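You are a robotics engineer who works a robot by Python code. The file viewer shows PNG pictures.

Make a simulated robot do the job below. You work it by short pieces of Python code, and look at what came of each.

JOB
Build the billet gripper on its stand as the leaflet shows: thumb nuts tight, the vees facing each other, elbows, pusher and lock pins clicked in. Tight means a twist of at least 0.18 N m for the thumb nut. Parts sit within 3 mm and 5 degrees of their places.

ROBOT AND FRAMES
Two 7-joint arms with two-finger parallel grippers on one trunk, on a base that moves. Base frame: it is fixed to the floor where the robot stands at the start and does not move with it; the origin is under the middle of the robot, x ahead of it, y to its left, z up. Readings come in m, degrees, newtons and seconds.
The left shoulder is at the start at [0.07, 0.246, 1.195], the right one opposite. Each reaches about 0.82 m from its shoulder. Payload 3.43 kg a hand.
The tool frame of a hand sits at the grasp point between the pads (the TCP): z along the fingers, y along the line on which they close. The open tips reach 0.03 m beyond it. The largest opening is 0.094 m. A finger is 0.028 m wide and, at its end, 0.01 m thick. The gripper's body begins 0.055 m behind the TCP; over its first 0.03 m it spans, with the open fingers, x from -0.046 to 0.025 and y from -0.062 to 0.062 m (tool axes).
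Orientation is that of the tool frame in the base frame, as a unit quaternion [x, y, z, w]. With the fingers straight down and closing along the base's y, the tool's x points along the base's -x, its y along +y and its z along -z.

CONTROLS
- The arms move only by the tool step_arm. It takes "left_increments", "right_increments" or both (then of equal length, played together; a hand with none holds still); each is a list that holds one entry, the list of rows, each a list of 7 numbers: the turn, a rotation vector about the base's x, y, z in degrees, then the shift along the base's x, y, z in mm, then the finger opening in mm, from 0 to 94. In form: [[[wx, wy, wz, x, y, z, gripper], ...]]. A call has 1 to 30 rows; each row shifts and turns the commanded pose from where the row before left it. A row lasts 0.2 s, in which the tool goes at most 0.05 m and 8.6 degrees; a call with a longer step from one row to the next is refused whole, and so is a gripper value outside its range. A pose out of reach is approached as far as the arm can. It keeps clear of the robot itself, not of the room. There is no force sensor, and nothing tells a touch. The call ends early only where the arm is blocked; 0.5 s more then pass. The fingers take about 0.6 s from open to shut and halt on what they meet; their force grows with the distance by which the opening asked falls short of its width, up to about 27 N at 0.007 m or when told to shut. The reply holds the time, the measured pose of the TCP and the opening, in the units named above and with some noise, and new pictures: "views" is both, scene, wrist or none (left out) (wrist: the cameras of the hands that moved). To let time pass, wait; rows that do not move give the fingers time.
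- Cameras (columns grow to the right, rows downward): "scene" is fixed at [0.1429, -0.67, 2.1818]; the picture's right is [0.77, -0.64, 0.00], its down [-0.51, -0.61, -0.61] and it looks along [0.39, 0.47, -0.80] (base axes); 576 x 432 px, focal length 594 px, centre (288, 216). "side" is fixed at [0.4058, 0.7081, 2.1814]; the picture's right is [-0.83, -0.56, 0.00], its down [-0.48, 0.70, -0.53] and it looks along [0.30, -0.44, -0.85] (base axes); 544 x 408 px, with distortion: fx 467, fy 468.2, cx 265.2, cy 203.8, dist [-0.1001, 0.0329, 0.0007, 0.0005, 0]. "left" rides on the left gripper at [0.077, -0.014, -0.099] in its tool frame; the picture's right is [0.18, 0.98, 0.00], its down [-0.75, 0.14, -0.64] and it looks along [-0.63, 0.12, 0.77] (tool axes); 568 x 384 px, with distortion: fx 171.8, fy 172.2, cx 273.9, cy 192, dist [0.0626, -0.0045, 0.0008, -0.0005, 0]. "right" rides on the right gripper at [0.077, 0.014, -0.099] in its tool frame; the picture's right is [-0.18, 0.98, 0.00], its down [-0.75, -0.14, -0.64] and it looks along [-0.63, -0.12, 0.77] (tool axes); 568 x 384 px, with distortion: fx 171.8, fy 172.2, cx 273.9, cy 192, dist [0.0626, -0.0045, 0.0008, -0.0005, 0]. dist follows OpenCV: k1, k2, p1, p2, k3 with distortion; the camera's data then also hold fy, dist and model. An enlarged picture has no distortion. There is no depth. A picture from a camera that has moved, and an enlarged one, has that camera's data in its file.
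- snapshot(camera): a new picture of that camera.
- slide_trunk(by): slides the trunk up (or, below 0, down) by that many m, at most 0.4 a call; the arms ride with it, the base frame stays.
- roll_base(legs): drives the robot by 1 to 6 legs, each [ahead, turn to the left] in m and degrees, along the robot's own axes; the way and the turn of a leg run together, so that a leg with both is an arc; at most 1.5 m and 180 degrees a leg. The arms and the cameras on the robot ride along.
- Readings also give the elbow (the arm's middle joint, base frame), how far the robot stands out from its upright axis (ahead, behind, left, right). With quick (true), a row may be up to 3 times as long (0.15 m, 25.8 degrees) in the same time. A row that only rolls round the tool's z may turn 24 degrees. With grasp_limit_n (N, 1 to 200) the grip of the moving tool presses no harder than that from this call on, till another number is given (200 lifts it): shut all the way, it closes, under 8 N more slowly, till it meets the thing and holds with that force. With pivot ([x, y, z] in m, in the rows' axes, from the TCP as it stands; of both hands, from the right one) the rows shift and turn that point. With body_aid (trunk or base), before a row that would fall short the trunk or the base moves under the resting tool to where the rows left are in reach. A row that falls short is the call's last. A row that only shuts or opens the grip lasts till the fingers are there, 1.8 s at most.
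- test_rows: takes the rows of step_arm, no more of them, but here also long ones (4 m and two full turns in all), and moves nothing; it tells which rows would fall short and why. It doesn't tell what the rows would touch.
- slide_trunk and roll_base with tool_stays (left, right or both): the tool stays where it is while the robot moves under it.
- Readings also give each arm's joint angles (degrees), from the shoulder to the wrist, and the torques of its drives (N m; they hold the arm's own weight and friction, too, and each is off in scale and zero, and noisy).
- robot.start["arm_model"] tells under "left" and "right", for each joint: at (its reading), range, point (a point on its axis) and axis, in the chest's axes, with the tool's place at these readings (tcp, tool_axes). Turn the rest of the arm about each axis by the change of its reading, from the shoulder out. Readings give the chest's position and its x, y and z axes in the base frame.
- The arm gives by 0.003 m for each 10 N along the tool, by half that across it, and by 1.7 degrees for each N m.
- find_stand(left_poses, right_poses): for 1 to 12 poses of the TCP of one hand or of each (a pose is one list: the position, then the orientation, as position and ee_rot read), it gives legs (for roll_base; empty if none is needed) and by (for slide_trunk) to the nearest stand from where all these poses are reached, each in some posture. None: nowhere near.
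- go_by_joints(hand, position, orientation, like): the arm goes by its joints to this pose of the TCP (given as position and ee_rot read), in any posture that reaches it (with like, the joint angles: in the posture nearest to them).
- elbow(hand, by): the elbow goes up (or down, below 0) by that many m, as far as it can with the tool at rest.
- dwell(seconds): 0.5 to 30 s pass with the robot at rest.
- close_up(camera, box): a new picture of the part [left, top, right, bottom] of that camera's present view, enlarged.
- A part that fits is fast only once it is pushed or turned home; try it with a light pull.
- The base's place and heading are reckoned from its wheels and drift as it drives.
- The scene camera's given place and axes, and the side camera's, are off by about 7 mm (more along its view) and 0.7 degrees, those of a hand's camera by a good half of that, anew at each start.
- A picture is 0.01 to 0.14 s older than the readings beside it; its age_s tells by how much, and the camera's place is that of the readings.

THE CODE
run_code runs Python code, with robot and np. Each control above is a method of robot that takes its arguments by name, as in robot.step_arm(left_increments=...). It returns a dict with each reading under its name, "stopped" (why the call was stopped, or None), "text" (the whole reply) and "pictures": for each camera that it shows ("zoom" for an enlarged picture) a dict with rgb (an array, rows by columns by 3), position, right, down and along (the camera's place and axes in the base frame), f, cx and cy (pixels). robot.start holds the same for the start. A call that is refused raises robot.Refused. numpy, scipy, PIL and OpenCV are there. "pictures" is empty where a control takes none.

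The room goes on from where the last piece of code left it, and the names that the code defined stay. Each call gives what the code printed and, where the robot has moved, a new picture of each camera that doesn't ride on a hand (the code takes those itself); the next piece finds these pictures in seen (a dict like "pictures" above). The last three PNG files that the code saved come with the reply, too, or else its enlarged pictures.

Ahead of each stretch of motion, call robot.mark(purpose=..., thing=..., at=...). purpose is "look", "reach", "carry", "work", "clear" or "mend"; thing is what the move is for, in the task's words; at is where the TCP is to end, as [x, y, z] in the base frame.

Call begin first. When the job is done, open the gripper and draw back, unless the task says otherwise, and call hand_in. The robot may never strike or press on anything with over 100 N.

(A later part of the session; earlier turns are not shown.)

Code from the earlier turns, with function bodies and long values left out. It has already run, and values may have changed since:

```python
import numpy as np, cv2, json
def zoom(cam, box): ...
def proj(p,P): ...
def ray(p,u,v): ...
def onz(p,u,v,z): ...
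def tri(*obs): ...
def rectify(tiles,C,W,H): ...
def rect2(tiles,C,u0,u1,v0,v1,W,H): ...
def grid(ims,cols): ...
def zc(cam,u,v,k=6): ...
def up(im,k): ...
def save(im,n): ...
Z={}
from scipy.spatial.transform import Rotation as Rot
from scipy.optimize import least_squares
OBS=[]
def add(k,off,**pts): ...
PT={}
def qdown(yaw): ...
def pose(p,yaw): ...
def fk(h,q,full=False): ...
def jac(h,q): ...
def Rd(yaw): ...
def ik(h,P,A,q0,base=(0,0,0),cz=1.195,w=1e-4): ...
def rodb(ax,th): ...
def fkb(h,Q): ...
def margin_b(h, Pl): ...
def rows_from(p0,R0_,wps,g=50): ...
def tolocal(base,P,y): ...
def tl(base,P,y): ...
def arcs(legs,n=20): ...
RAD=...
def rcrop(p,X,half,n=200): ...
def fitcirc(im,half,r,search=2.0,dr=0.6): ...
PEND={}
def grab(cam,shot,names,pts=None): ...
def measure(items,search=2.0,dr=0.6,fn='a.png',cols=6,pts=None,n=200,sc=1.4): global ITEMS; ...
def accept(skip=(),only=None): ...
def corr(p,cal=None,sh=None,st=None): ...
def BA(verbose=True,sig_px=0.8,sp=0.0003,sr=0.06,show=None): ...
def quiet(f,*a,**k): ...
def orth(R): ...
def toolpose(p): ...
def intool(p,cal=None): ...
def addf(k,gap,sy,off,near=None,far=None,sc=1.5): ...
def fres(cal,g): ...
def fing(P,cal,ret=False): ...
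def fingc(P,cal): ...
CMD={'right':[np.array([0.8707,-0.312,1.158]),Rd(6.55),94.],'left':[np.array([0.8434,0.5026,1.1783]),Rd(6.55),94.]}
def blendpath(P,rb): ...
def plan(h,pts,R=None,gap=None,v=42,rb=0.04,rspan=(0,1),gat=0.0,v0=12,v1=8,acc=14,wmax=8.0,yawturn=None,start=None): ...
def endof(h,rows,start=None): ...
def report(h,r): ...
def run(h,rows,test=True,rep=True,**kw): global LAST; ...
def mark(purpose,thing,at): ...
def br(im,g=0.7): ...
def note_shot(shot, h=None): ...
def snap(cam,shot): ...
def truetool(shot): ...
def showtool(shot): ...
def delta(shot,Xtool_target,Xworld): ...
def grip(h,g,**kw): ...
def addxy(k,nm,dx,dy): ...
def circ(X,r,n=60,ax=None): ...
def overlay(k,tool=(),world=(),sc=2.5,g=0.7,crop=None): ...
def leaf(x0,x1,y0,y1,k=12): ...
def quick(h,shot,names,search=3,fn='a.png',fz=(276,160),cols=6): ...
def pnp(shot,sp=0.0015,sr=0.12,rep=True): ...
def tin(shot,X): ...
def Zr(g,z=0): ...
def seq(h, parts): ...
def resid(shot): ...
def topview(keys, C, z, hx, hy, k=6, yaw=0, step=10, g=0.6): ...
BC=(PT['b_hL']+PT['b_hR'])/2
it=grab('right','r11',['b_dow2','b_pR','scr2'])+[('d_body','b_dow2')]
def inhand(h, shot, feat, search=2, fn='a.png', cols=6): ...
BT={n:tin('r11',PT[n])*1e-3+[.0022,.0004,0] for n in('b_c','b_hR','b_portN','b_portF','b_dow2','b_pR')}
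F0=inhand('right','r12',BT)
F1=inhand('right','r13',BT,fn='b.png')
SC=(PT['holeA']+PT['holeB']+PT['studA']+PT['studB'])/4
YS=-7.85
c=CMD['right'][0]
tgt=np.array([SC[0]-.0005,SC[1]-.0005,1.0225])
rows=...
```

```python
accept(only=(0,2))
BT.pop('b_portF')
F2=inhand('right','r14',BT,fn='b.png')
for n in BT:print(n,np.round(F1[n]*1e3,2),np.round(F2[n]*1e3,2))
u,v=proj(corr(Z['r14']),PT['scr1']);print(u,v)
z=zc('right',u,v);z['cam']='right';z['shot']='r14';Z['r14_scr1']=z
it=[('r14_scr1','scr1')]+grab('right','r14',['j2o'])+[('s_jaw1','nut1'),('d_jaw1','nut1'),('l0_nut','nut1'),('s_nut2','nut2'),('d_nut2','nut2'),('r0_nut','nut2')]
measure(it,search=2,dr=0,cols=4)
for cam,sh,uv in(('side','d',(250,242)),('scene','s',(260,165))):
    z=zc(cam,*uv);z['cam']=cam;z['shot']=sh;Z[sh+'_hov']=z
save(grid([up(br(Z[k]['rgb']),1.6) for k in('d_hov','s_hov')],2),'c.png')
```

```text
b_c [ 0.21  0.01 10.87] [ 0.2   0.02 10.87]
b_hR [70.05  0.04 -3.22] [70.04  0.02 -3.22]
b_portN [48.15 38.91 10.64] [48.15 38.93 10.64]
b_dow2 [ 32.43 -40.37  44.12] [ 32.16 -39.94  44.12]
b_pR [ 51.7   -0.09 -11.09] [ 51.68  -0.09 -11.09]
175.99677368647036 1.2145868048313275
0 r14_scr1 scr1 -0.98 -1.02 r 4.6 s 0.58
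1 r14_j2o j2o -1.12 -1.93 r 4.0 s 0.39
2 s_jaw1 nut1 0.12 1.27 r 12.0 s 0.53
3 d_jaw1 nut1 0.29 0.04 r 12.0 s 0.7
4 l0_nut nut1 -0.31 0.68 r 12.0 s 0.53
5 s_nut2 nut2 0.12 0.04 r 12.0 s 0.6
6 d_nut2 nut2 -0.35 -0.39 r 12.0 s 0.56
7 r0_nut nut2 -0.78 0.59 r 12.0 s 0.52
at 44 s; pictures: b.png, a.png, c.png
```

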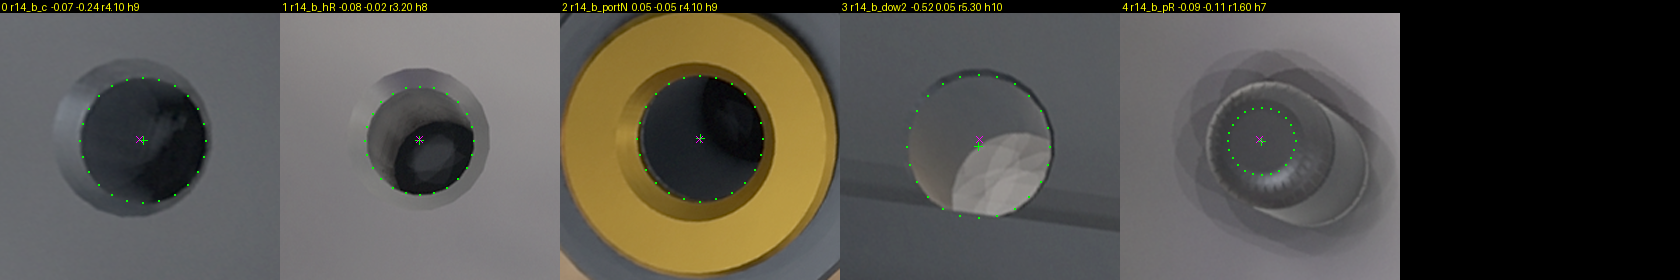

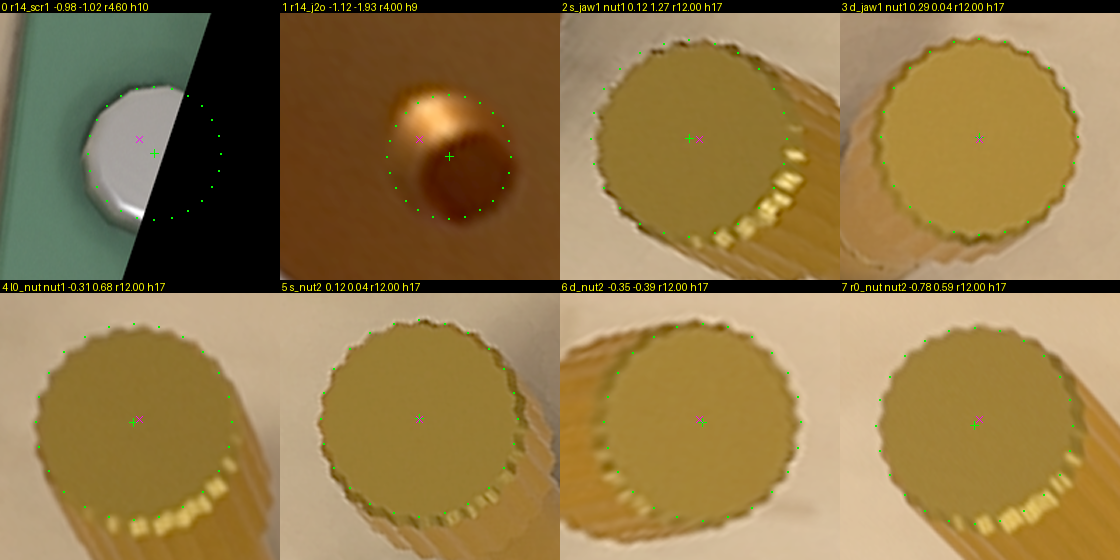

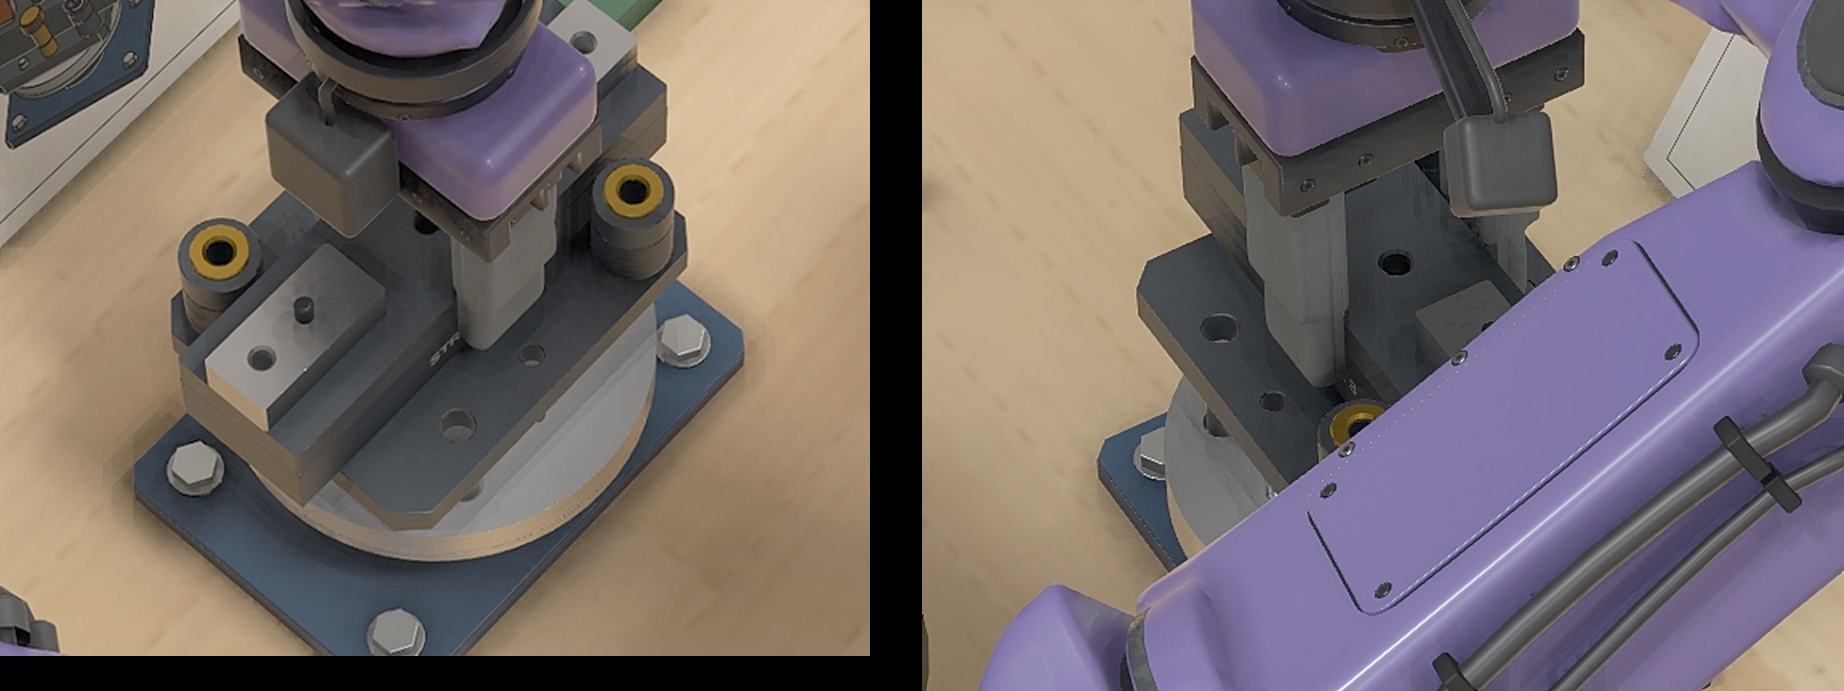

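```python
accept(skip=(1,))
BA(False,sp=0.0012,sr=0.12);showtool('r14');resid('r14')
BM={'c':(0,0,42.7),'hL':(0,70,56.8),'hR':(0,-70,56.8),'portF':(38.9,48.1,42.85),'portN':(-38.9,-48.1,42.85),'dow':(-40.3,31.9,9.7),'dow2':(40.3,-31.9,9.7),'stud':(-41.1,0,9.6),'stud2':(41.1,0,9.6),'pL':(0,51.8,64.7),'pR':(0,-51.8,64.7)}
BM={k:np.array(v)*1e-3 for k,v in BM.items()}
for k,r_ in dict(c=4.1,hL=3.2,hR=3.2,portF=4.1,portN=4.1,dow=5.3,dow2=5.3,stud=3.7,stud2=3.7,pL=1.6,pR=1.6).items():RAD['B'+k]=r_
P,A=truetool('r14');Ob=P+A@np.array([.0001,0,.0536]);Rb=A@Rd(90).T
print('by hand cam',Ob*1e3,Rot.from_matrix(Rb).as_rotvec(degrees=True),'stand',SC*1e3)
pts={'B'+k:Ob+Rb@v for k,v in BM.items()}
it=[('d_hov','B'+k) for k in('hL','hR','portF','portN','dow','stud')]+[('s_hov','B'+k) for k in('c','dow','stud')]
measure(it,search=2.5,dr=0,pts=pts,cols=5)
def fitbody(items,O,R,pre='B',M=None,sr=0.5):
    M=M or BM
    def f(s):
        r=[]
        for k,n in items:
            q=corr(Z[k]);X=O+s[:3]+Rot.from_rotvec(s[3:]).as_matrix()@R@M[n[len(pre):]]
            r+=list((proj(q,X)-proj(q,PEND[(k,n)][1]))/0.6)
        return np.array(r+list(s[3:5]/np.radians(sr)))
    s=least_squares(f,np.zeros(6),x_scale=1e-3,loss='soft_l1');sd=np.sqrt(np.diag(np.linalg.inv(s.jac.T@s.jac)))
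    print('shift',np.round(s.x[:3]*1e3,2),np.round(np.degrees(s.x[3:]),2),'sd',np.round(sd[:3]*1e3,2),np.round(np.degrees(sd[3:]),2),'res',np.round(f(s.x),1))
    return O+s.x[:3],Rot.from_rotvec(s.x[3:]).as_matrix()@R
Ob2,Rb2=fitbody(it,Ob,Rb,sr=0.2)
```

```text
rms 0.34 155
scene [-2.29  5.94 -1.15] [ 0.02  0.46 -0.46] sd [3.17 3.39 2.38]
side [-1.6   2.13  6.68] [-0.2   0.47  0.24] sd [2.77 3.54 2.62]
left [-0.56 -0.84 -7.35] [ 0.15 -0.18  0.07] sd [0.5  0.61 0.75]
right [-2.89 -2.46 -4.91] [-0.22 -0.03  0.2 ] sd [0.25 0.41 0.76]
r14 true [ 791.22  203.38 1022.62] true-cmd [1.11 0.61 0.12] true-read [-0.88 -0.82  0.92] rot-cmd [ 0.09 -0.04  0.22]
   boltRN [ 0.05 -0.03]
   nut1 [-0.02 -0.01]
   scr1 [-0.07  0.01]
by hand cam [791.2461 203.3639 969.0153] [ 0.0942 -0.0368 -7.6294] stand [790.607  203.2721 938.9728]
0 d_hov BhL 0.18 0.89 r 3.2 s 0.69
1 d_hov BhR -0.11 -0.11 r 3.2 s 0.57
2 d_hov BportF 0.15 0.69 r 4.1 s 0.88
3 d_hov BportN 0.31 0.92 r 4.1 s 0.84
4 d_hov Bdow -0.03 0.41 r 5.3 s 0.38
5 d_hov Bstud 0.02 0.31 r 3.7 s 0.41
6 s_hov Bc 0.11 -0.67 r 4.1 s 0.73
7 s_hov Bdow -0.18 -0.56 r 5.3 s 0.57
8 s_hov Bstud -0.25 -0.49 r 3.7 s 0.47
shift [ 0.32  0.07 -0.93] [-0.13  0.1  -0.05] sd [0.19 0.2  0.25] [0.22 0.21 0.2 ] res [ 0.8 -0.6 -2.   1.4  0.6 -0.1  1.2 -0.6 -0.5  0.  -0.6  0.3 -1.   0.1  0.3 -0.   0.5 -0.2 -0.7  0.5]
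at 44 s; pictures: a.png
```

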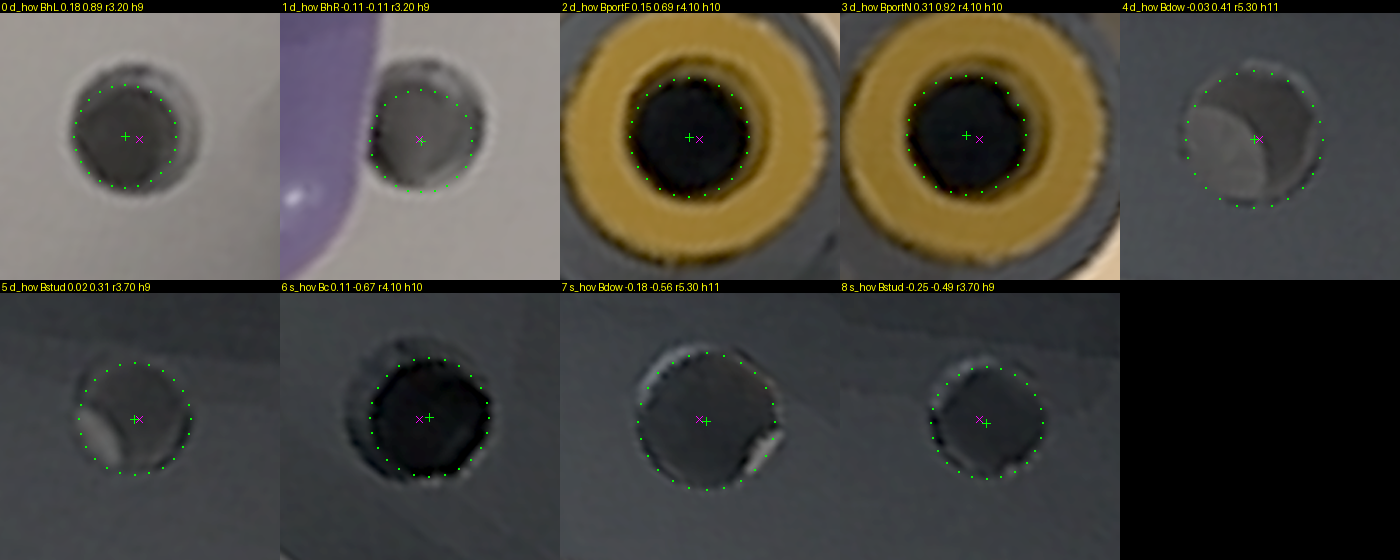

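```python
c=CMD['right'][0];d=np.array([-.0008,-.0001,-.0325])
rows=plan('right',[c+[d[0],d[1],-0.003],c+d],Rot.from_euler('z',-0.2,degrees=True).as_matrix()@CMD['right'][1],v=5,v0=3,v1=2.5,acc=1,rb=0.001,rspan=(0,0.1))
mark('carry','gripper body',c+d)
run('right',rows)
quick('right','r15',['boltRN','nut1'],fz=(228,138),cols=4,fn='b.png');accept();pnp('r15')
F3=inhand('right','r15',BT,fn='b.png')
for n in BT:print(n,np.round(F2[n]*1e3,2),np.round(F3[n]*1e3,2))
for cam,sh,uv in(('side','d',(250,242)),('scene','s',(260,172))):
    z=zc(cam,*uv);z['cam']=cam;z['shot']=sh;Z[sh+'_hov']=z
save(grid([up(br(Z[k]['rgb']),1.6) for k in('d_hov','s_hov')],2),'c.png')
Ob=SC.copy();Rb=Rot.from_euler('z',YS,degrees=True).as_matrix()
pts={'B'+k:Ob+Rb@v for k,v in BM.items()}
it=[('d_hov','B'+k) for k in('hL','portF','portN')]+[('s_hov','B'+k) for k in('c',)]
measure(it,search=2.5,dr=0,pts=pts,cols=5)
```

```text
t=46.2 right cmd [789.3 202.7 990. ] meas-cmd [1.3 1.4 4.3] rot [ 0.16 -0.01  0.18] gap 47.9 stopped None
   q [122.8, 21.0, 56.9, 113.8, -47.0, -72.4, 22.6] tau [15.67, 2.18, 7.49, -4.7, 0.55, -0.46, 0.12] chest z 1.1965
0 r15_boltRN boltRN -1.22 -0.21 r 6.7 s 0.67
1 r15_nut1 nut1 -0.77 -2.97 r 12.0 s 0.33
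res [ 0.  -0.2 -0.2  0.4] sd [0.45 0.42 0.62]
r15 true [790.26 202.43 996.56] true-cmd [ 0.95 -0.24  6.56] true-read [-0.34 -1.67  2.26] rot-cmd [ 0.13 -0.03 -0.01]
b_c [ 0.2   0.02 10.87] [ 0.23  0.05 10.87]
b_hR [70.04  0.02 -3.22] [69.93 -0.03 -3.22]
b_portN [48.15 38.93 10.64] [48.15 38.81 10.64]
b_dow2 [ 32.16 -39.94  44.12] [ 30.23 -41.92  44.13]
b_pR [ 51.68  -0.09 -11.09] [ 50.9   -0.65 -11.09]
0 d_hov BhL 0.22 -0.83 r 3.2 s 0.69
1 d_hov BportF 0.02 -1.17 r 4.1 s 0.74
2 d_hov BportN -0.02 -0.97 r 4.1 s 0.69
3 s_hov Bc 0.58 0.87 r 4.1 s 0.51
at 46 s; pictures: scene, side, b.png, c.png, a.png
```

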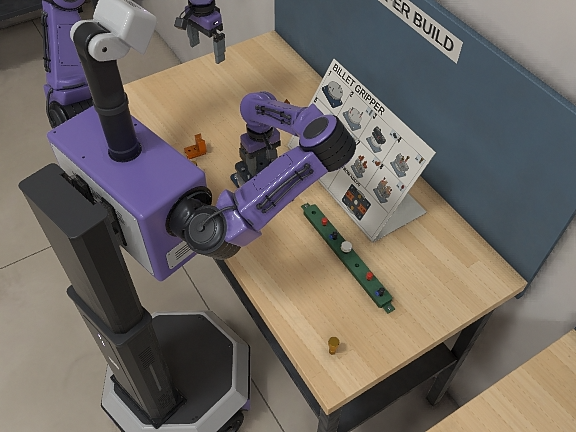

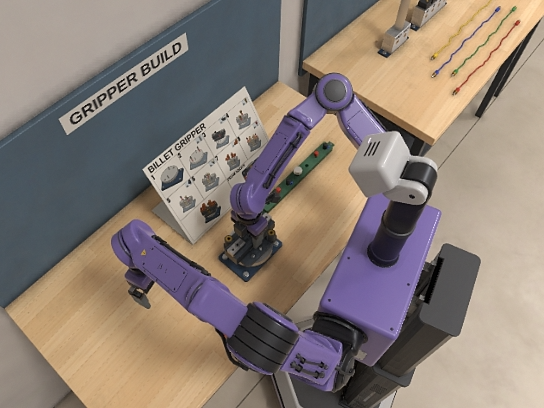

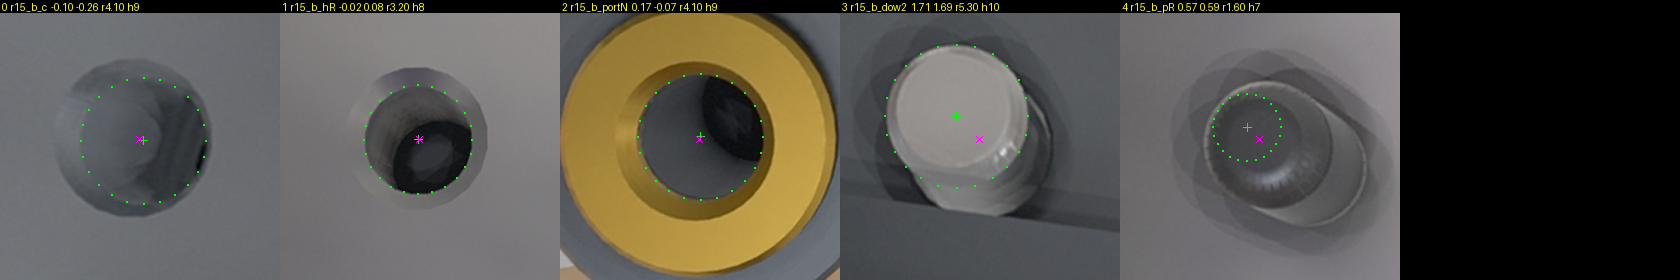

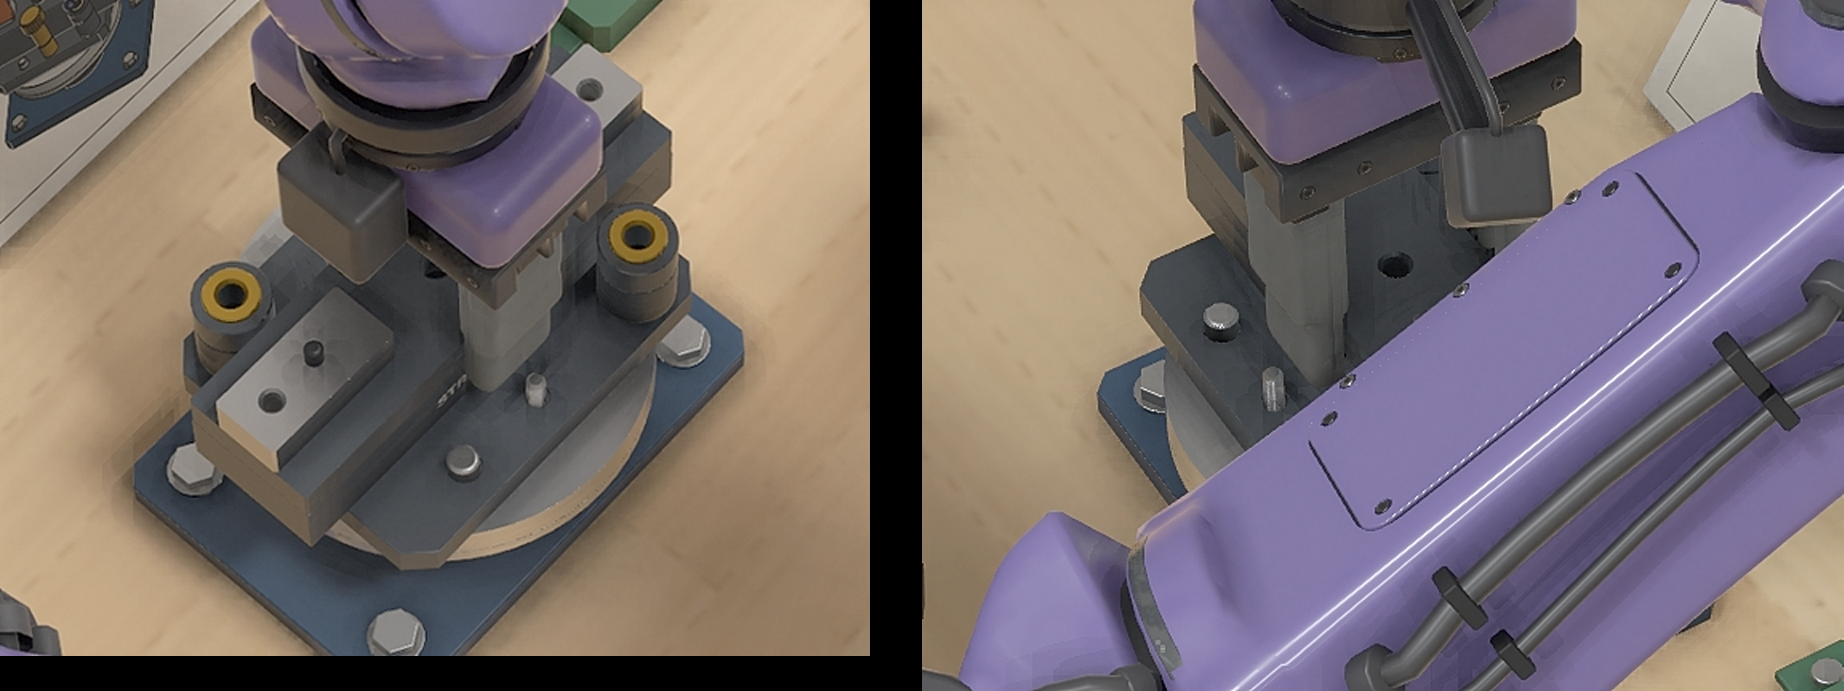

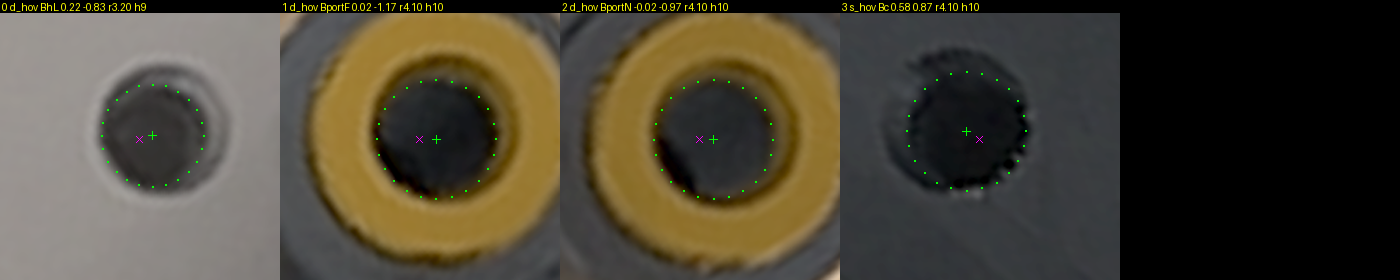

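```python
OBS[:]=[o for o in OBS if Z[o[0]]['shot']!='r15']
for k in BM:BM[k]=BM[k]+[0,0,.0016]
Ob,Rb=fitbody(it,SC.copy(),Rb,sr=0.05)
print(PT['nut1'],PT['nut2'],Ob)
c=CMD['right'][0];N2=PT['nut2']
st=[c+[0,0,.005],CMD['right'][1],56]
tgt=N2+[0,0,0.017+0.016]
for yaw in (110,130,150):
    rows=plan('right',[[c[0],c[1],1.06],[0.80,-0.12,1.04],[tgt[0]+.02,tgt[1],1.0],tgt],Rd(yaw),44,v=44,v0=6,v1=4,acc=10,rb=[0.03,0.14,0.03],rspan=(0.08,0.9),gat=0.12,start=st)
    e=endof('right',rows,st);e[0]=e[0]-[0,0,.016]
    A_=PT['studA']
    for ya in (250,270):
        r2=plan('right',[[e[0][0],e[0][1],0.99],[0.78,-0.13,1.05],[A_[0]-.01,A_[1]-0.03,1.085],[A_[0],A_[1],1.06]],None,0,yawturn=ya-yaw,v=44,rb=[0.03,0.14,0.03],start=e)
        def merge(rows,k=3):
            return [list(np.sum(rows[i:i+k],0)[:6])+[rows[min(i+k,len(rows))-1][6]] for i in range(0,len(rows),k)]
        T=[[0,0,0,0,0,5,56]]+merge(rows)+[[0,0,0,0,0,-16,44]]+merge(r2)+[[0,0,0,0,0,-30,0]]+[[0,0,-55,0,0,0,0]]*6
        print(yaw,ya,len(rows),len(r2),len(T),robot.test_rows(right_increments=[[[float(x) for x in r] for r in T]])['text'])
```

```text
shift [-0.43 -0.33  0.01] [-0.    0.   -0.09] sd [0.21 0.18 0.35] [0.05 0.05 0.17] res [ 0.2 -0.3 -0.8  0.   0.1 -0.1 -0.3  0.3 -0.   0. ]
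[0.6679 0.3638 0.9322] [ 0.6089 -0.2931  0.9322] [0.7902 0.2029 0.939 ]
110 250 19 21 23 every row is in reach
110 270 19 23 24 every row is in reach
130 250 19 18 22 every row is in reach
130 270 19 21 23 every row is in reach
150 250 19 17 22 every row is in reach
150 270 19 18 22 every row is in reach
at 46 s; pictures: scene, side
```

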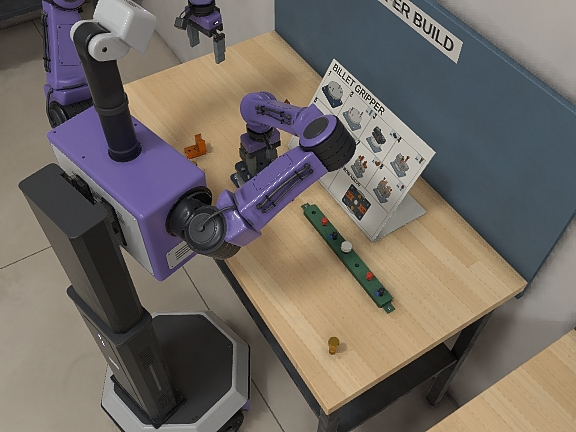

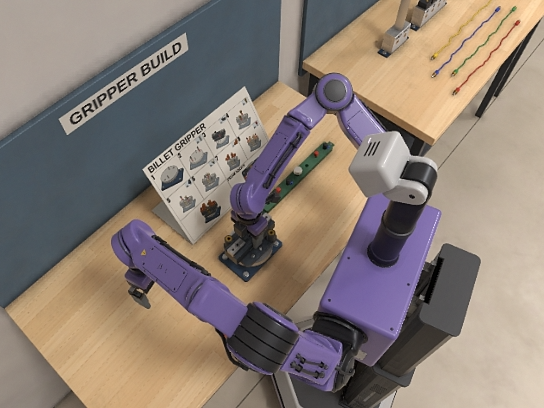

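```python
c=CMD['right'][0]
mark('clear','gripper body',c+[0,0,.06])
run('right',[Zr(0,4.5),Zr(56,0.5)],test=False,rep=False)
c=CMD['right'][0]
rows=plan('right',[[c[0],c[1],1.065],[0.80,-0.12,1.04],[tgt[0],tgt[1],1.005],tgt],Rd(130),44,v=44,v0=7,v1=4,acc=10,rb=[0.028,0.14,0.035],rspan=(0.08,0.9),gat=0.14)
mark('reach','thumb nut',N2+[0,0,.017])
run('right',rows)
quick('right','r16',['nut2','scr2','elb2','red2','push'],fz=(276,170),cols=5)
save(up(br(Z['r16_f']['rgb']),2),'b.png');save(up(br(Z['r16']['rgb']),2),'c.png')
```

```text
t=52.2 right cmd [ 608.9 -293.1  965.2] meas-cmd [ 2.  -0.2  1. ] rot [0.15 0.06 0.31] gap 44.1 stopped None
   q [88.8, 146.6, 82.4, 137.3, -64.1, -100.7, -101.6] tau [-3.01, 0.24, 7.39, -0.62, -0.02, -0.01, 0.12] chest z 1.1953
0 r16_nut2 nut2 -1.07 0.26 r 12.0 s 0.67
1 r16_scr2 scr2 0.46 0.19 r 4.6 s 0.91
2 r16_elb2 elb2 1.19 0.86 r 7.0 s 0.63
3 r16_red2 red2 0.97 1.25 r 7.5 s 0.73
4 r16_push push 1.4 2.57 r 14.1 s 0.63
at 52 s; pictures: scene, side, a.png, b.png, c.png
```

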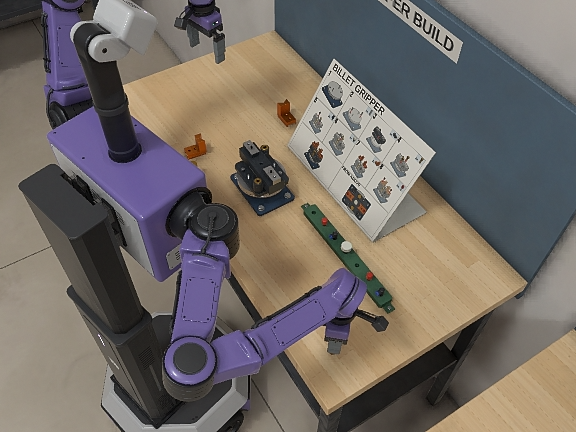

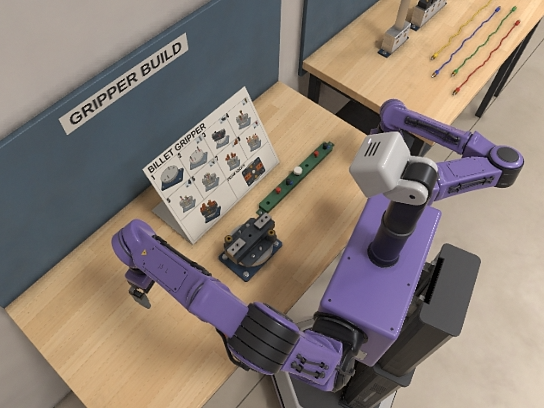

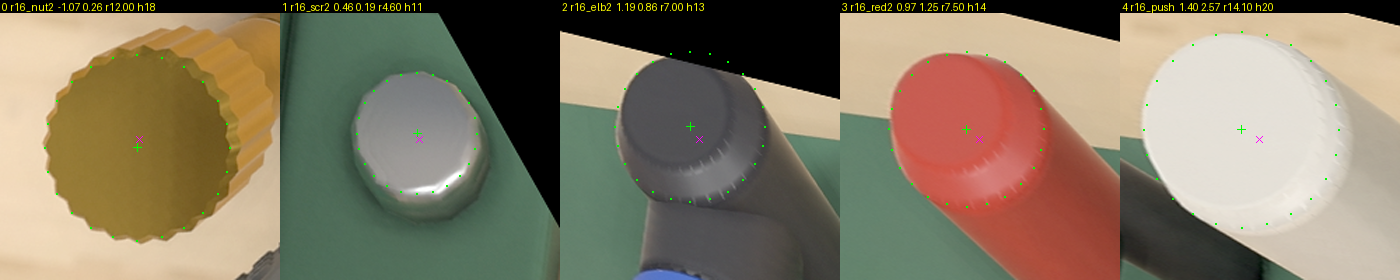

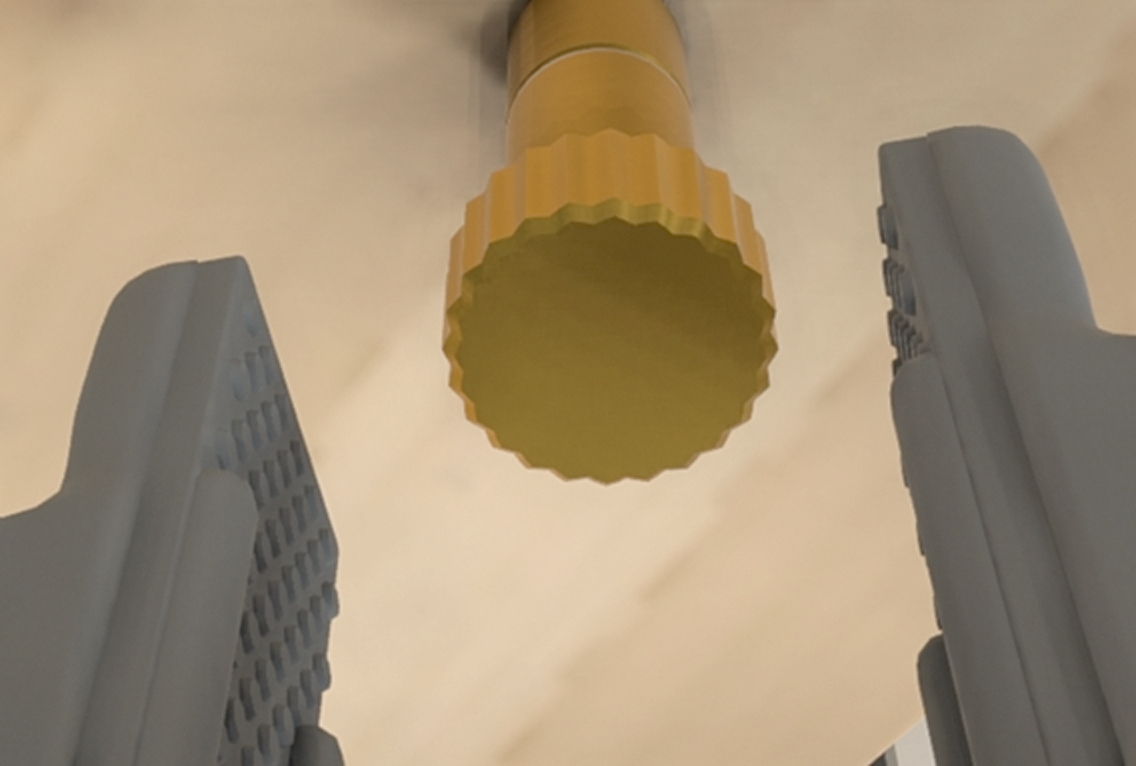

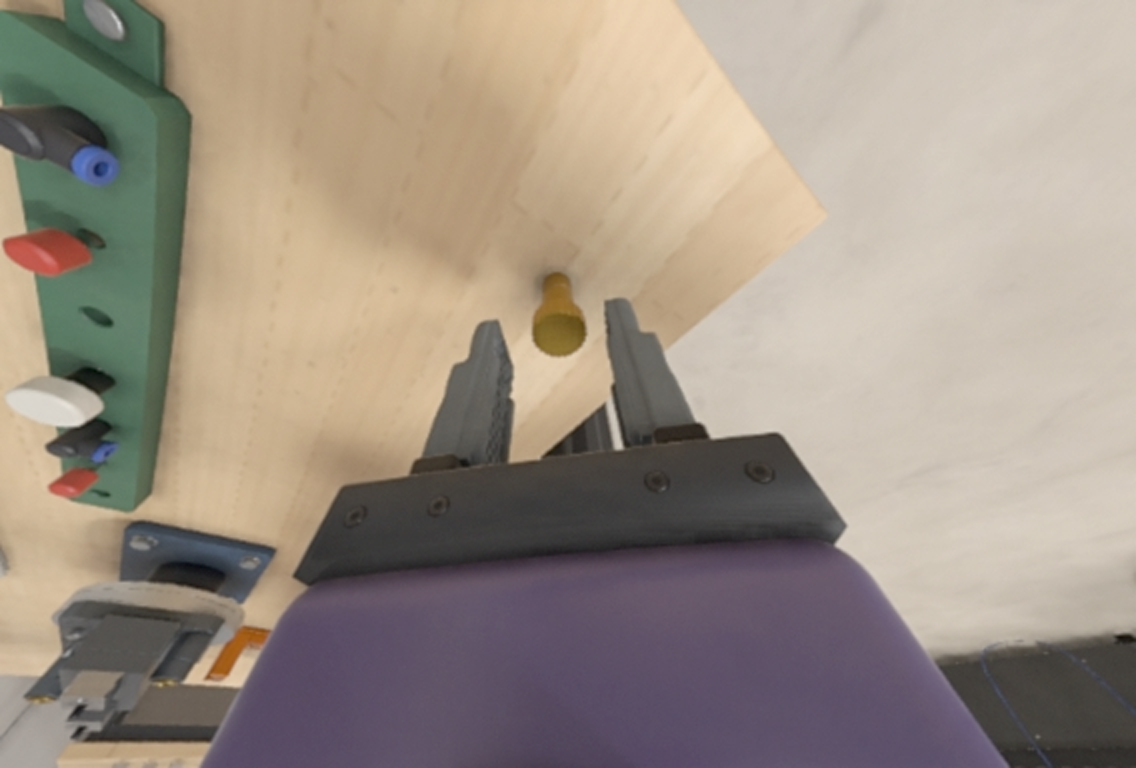

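```python
accept(skip=(2,));BA(sp=0.0012,sr=0.12,show=('nut',));showtool('r16');Xn=tin('r16',PT['nut2'])*1e-3;print(Xn)
def cyl(X,prof,n=40): return [circ(np.asarray(X)+[0,0,z*1e-3],r*1e-3,n) for r,z in prof]
save(overlay('r16_f',tool=cyl(Xn,[(12,0),(13,1),(13,13),(8,40),(8,52)]),sc=2.5),'b.png')
```

```text
rms 0.34 159
scene [-2.33  6.4  -1.6 ] [ 0.04  0.46 -0.46] sd [3.01 3.11 2.21]
side [-1.67  1.41  5.98] [-0.22  0.47  0.24] sd [2.75 3.38 2.44]
left [-0.55 -0.86 -7.41] [ 0.14 -0.18  0.07] sd [0.49 0.61 0.72]
right [-2.94 -2.43 -4.98] [-0.21 -0.01  0.21] sd [0.24 0.39 0.71]
nut1 [667.8 363.8 932.4] [0.7 0.7 0.9]
nut2 [ 608.6 -293.3  932.4] [0.7 0.7 0.9]
l0 [ 0.09  0.03 -0.  ] [-0.03 -0.01 -0.  ]
l1 [-0.69  0.19 -0.24] [ 0.02  0.05 -0.02]
r0 [-0.09 -0.1   0.03] [0.01 0.01 0.01]
r1 [ 0.64  0.22 -0.07] [-0.02 -0.04  0.06]
r10 [0.78 0.01 0.5 ] [ 0.   -0.02 -0.09]
r11 [ 0.17 -0.2  -0.4 ] [ 0.    0.   -0.02]
r14 [0.42 0.78 0.67] [ 0.02 -0.02 -0.01]
r16 [ 0.43  0.34 -1.1 ] [-0.05  0.02  0.  ]
r2 [-0.42 -0.63  0.57] [-0.07 -0.    0.01]
r4 [-0.05  0.06 -0.8 ] [0.06 0.02 0.03]
r5 [1.04 0.24 0.89] [-0.05 -0.02  0.03]
r6 [-1.7  -0.47  0.99] [0.04 0.05 0.02]
r7 [ 0.04 -0.55 -0.01] [ 0.03  0.01 -0.08]
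r8 [ 0.3  -0.11  0.24] [-0.   -0.01 -0.03]
r9 [-1.26  0.21 -1.31] [-0.02 -0.06 -0.05]
st 0 [ 0.33 -4.63  0.02] [-0.01  0.   -0.19]
r16 true [ 610.96 -293.66  965.76] true-cmd [ 2.09 -0.57  0.52] true-read [ 0.06 -0.36 -0.44] rot-cmd [0.05 0.   0.25]
[-0.0018  0.0015  0.0334]
at 52 s; pictures: b.png
```

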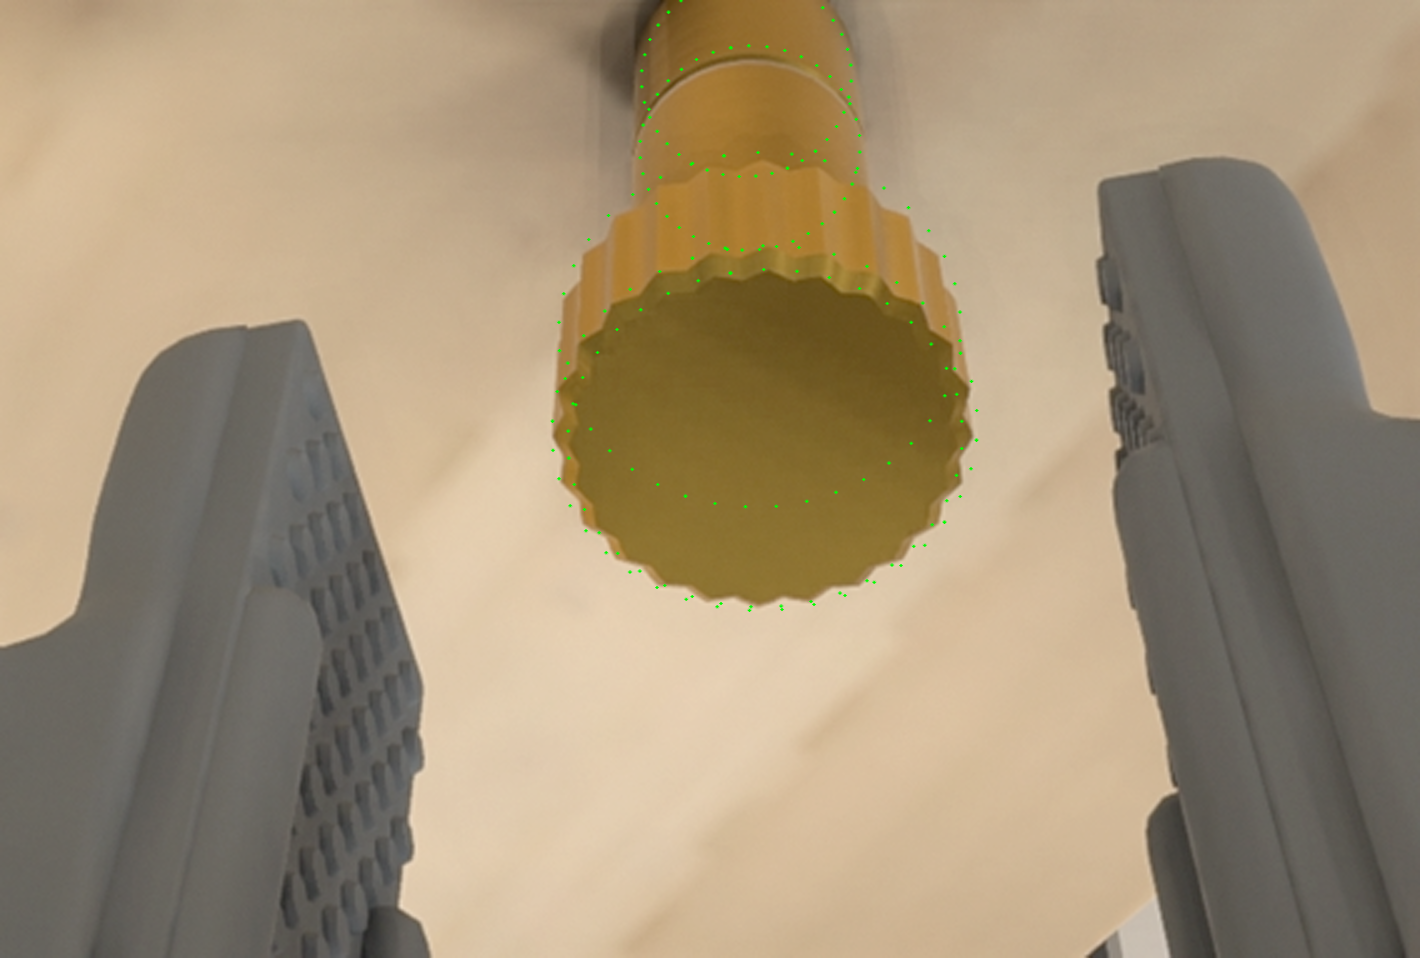

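```python
d=delta('r16',[0,0,0.0165],PT['nut2']);print(d)
c=CMD['right'][0]
mark('reach','thumb nut',c+d)
run('right',plan('right',[c+[d[0],d[1],-0.008],c+d],v=8,v0=5,v1=3,acc=3,rb=0.004))
quick('right','r17',['nut2','scr2','red2'],fz=(276,170),cols=5);accept();pnp('r17');Xn=tin('r17',PT['nut2'])*1e-3;print(Xn*1e3)
```

```text
[-0.0023  0.0004 -0.0169]
t=53.6 right cmd [ 606.6 -292.7  948.4] meas-cmd [ 0.4 -0.9  0.4] rot [0.15 0.06 0.31] gap 44.1 stopped None
   q [87.7, 146.4, 78.3, 136.9, -69.2, -95.6, -103.7] tau [-2.31, 0.47, 7.27, -0.92, -0.04, 0.01, 0.01] chest z 1.198
0 r17_nut2 nut2 -0.26 -0.52 r 12.0 s 0.74
res [-0.  0.] sd [0.55 0.81 1.24]
r17 true [ 607.54 -294.18  949.14] true-cmd [ 0.99 -1.46  0.77] true-read [ 0.54 -0.58  0.34] rot-cmd [ 0.19 -0.04  0.29]
[ 0.0598 -1.3786 16.751 ]
at 54 s; pictures: scene, side, a.png
```

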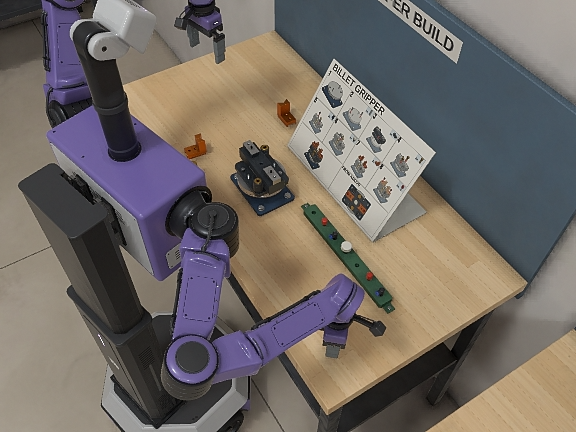

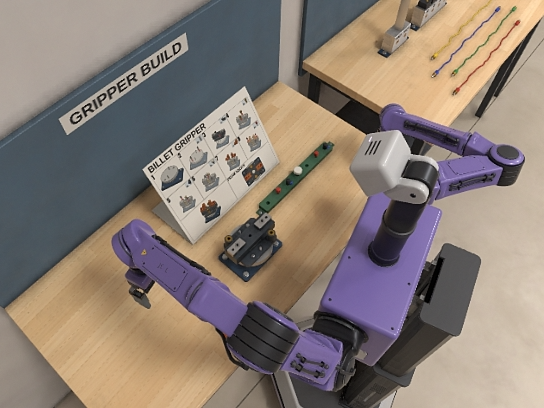

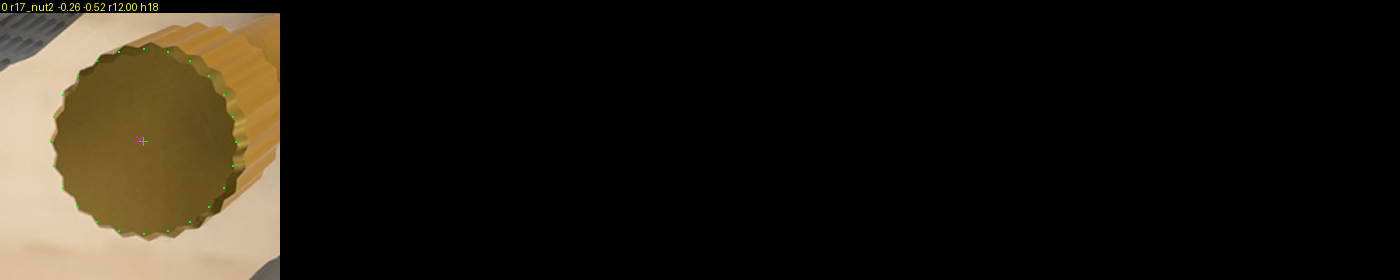

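```python
d=CMD['right'][1]@[0,-0.0012,0]*1e3
run('right',[[0,0,0,float(d[0]),float(d[1]),0,44.]],test=False,rep=False);grip('right',0)
F=inhand('right','r18',{'nut2':[0,0,0.0166]});print(F)
c=CMD['right'][0];A_=PT['studA']
zh=A_[2]+0.0535+0.0166+0.006
for ya in (262,270,280):
    r2=plan('right',[[c[0],c[1],1.0],[0.77,-0.13,1.06],[A_[0]-.012,A_[1]-0.06,1.08],[A_[0]-.001,A_[1]-.0005,1.08],[A_[0]-.001,A_[1]-.0005,zh]],None,0,yawturn=ya-130,v=44,v0=7,v1=4,acc=10,rb=[0.04,0.14,0.03,0.025],rspan=(0.02,0.95))
    T=merge(r2,2)+[[0,0,0,0,0,-16,0]]+[[0,0,-55,0,0,0,0]]*6
    print(ya,len(r2),robot.test_rows(right_increments=[[[float(x) for x in r] for r in T]])['text'])
```

```text
t=55.0 right cmd [ 607.5 -291.9  948.4] meas-cmd [ 1.7 -0.2 -1. ] rot [0.05 0.1  0.31] gap 24.6 stopped None
   q [87.7, 146.1, 78.3, 137.0, -69.3, -95.6, -103.4] tau [-2.39, 1.25, 7.46, -0.68, 0.0, -0.04, 0.05] chest z 1.198
{'nut2': array([-0.0001, -0.0003,  0.0166])}
262 23 every row is in reach
270 24 every row is in reach
280 25 every row is in reach
at 55 s; pictures: scene, side, a.png
```

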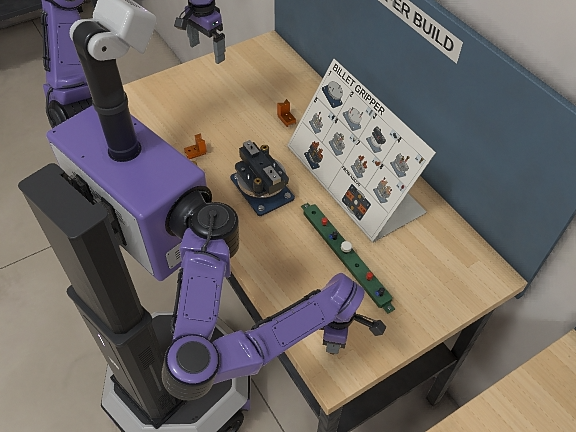

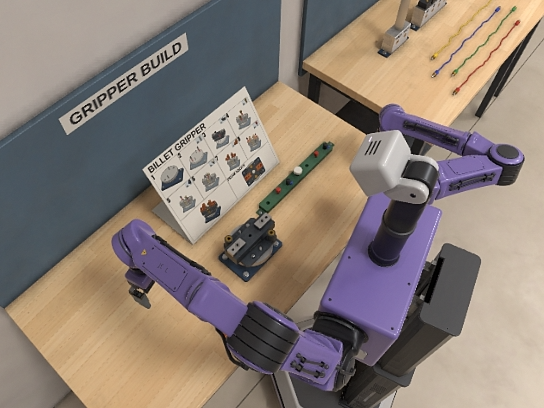

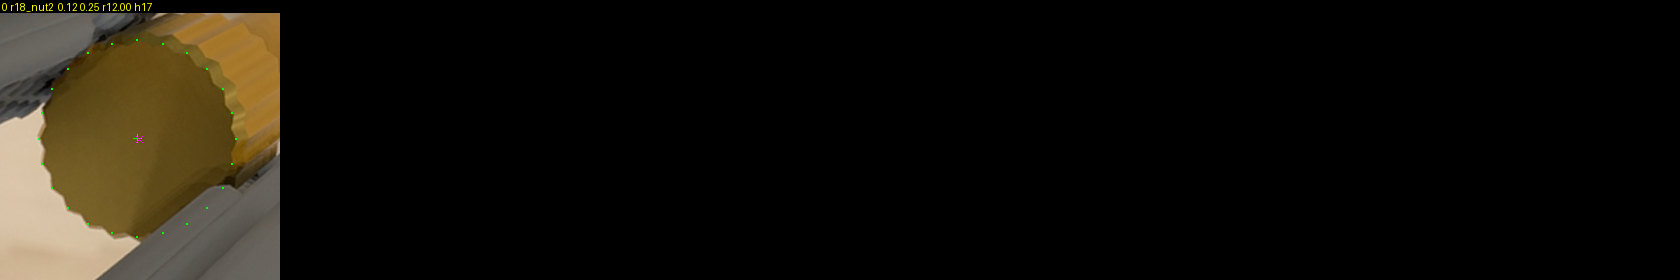

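```python
ya=262.15
r2=plan('right',[[c[0],c[1],1.0],[0.77,-0.13,1.06],[A_[0]-.012,A_[1]-0.06,1.08],[A_[0]-.001,A_[1]-.0005,1.08],[A_[0]-.001,A_[1]-.0005,zh]],None,0,yawturn=ya-130,v=44,v0=7,v1=4,acc=10,rb=[0.04,0.14,0.03,0.025],rspan=(0.02,0.95))
mark('carry','thumb nut',[A_[0],A_[1],zh-0.012])
run('right',r2)
for k,v in BM.items():PT['B'+k]=Ob+Rb@v
quick('right','r19',['Bc','BhL','BhR','BportF','BportN','BpL','dA','studA','boltLN','boltRN','boltLF','nut1'],fz=(274,150),cols=6)
save(overlay('r19_f',tool=cyl([0,-.0002,.0166],[(12,0),(8.5,53.5)]),sc=2.5),'b.png');save(up(br(Z['r19']['rgb']),2),'c.png')
```

```text
t=60.1 right cmd [ 749.   208.  1038.6] meas-cmd [ 2.   1.5 -0.9] rot [0.25 0.06 0.15] gap 24.6 stopped None
   q [71.9, 25.6, 111.4, 119.6, -43.9, -140.4, -111.8] tau [15.09, -0.62, 8.84, -0.34, -0.04, -0.02, 0.05] chest z 1.196
0 r19_Bc Bc 1.31 -1.58 r 4.1 s 0.67
1 r19_BhL BhL 1.43 -1.48 r 3.2 s 1.03
2 r19_BhR BhR 3.14 1.85 r 3.2 s 0.12
3 r19_BportF BportF 1.45 -1.6 r 4.1 s 0.99
4 r19_BportN BportN 1.15 -1.05 r 4.1 s 0.83
5 r19_BpL BpL 0.27 -2.18 r 1.6 s 0.35
6 r19_dA dA 0.77 -0.88 r 5.0 s 0.81
7 r19_studA studA -2.38 2.3 r 2.0 s 0.2
8 r19_boltLN boltLN 1.63 -0.61 r 6.7 s 0.74
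9 r19_boltRN boltRN -1.25 -1.01 r 6.7 s 0.15
10 r19_boltLF boltLF -3.1 3.0 r 6.7 s 0.1
at 60 s; pictures: scene, side, a.png, b.png, c.png
```

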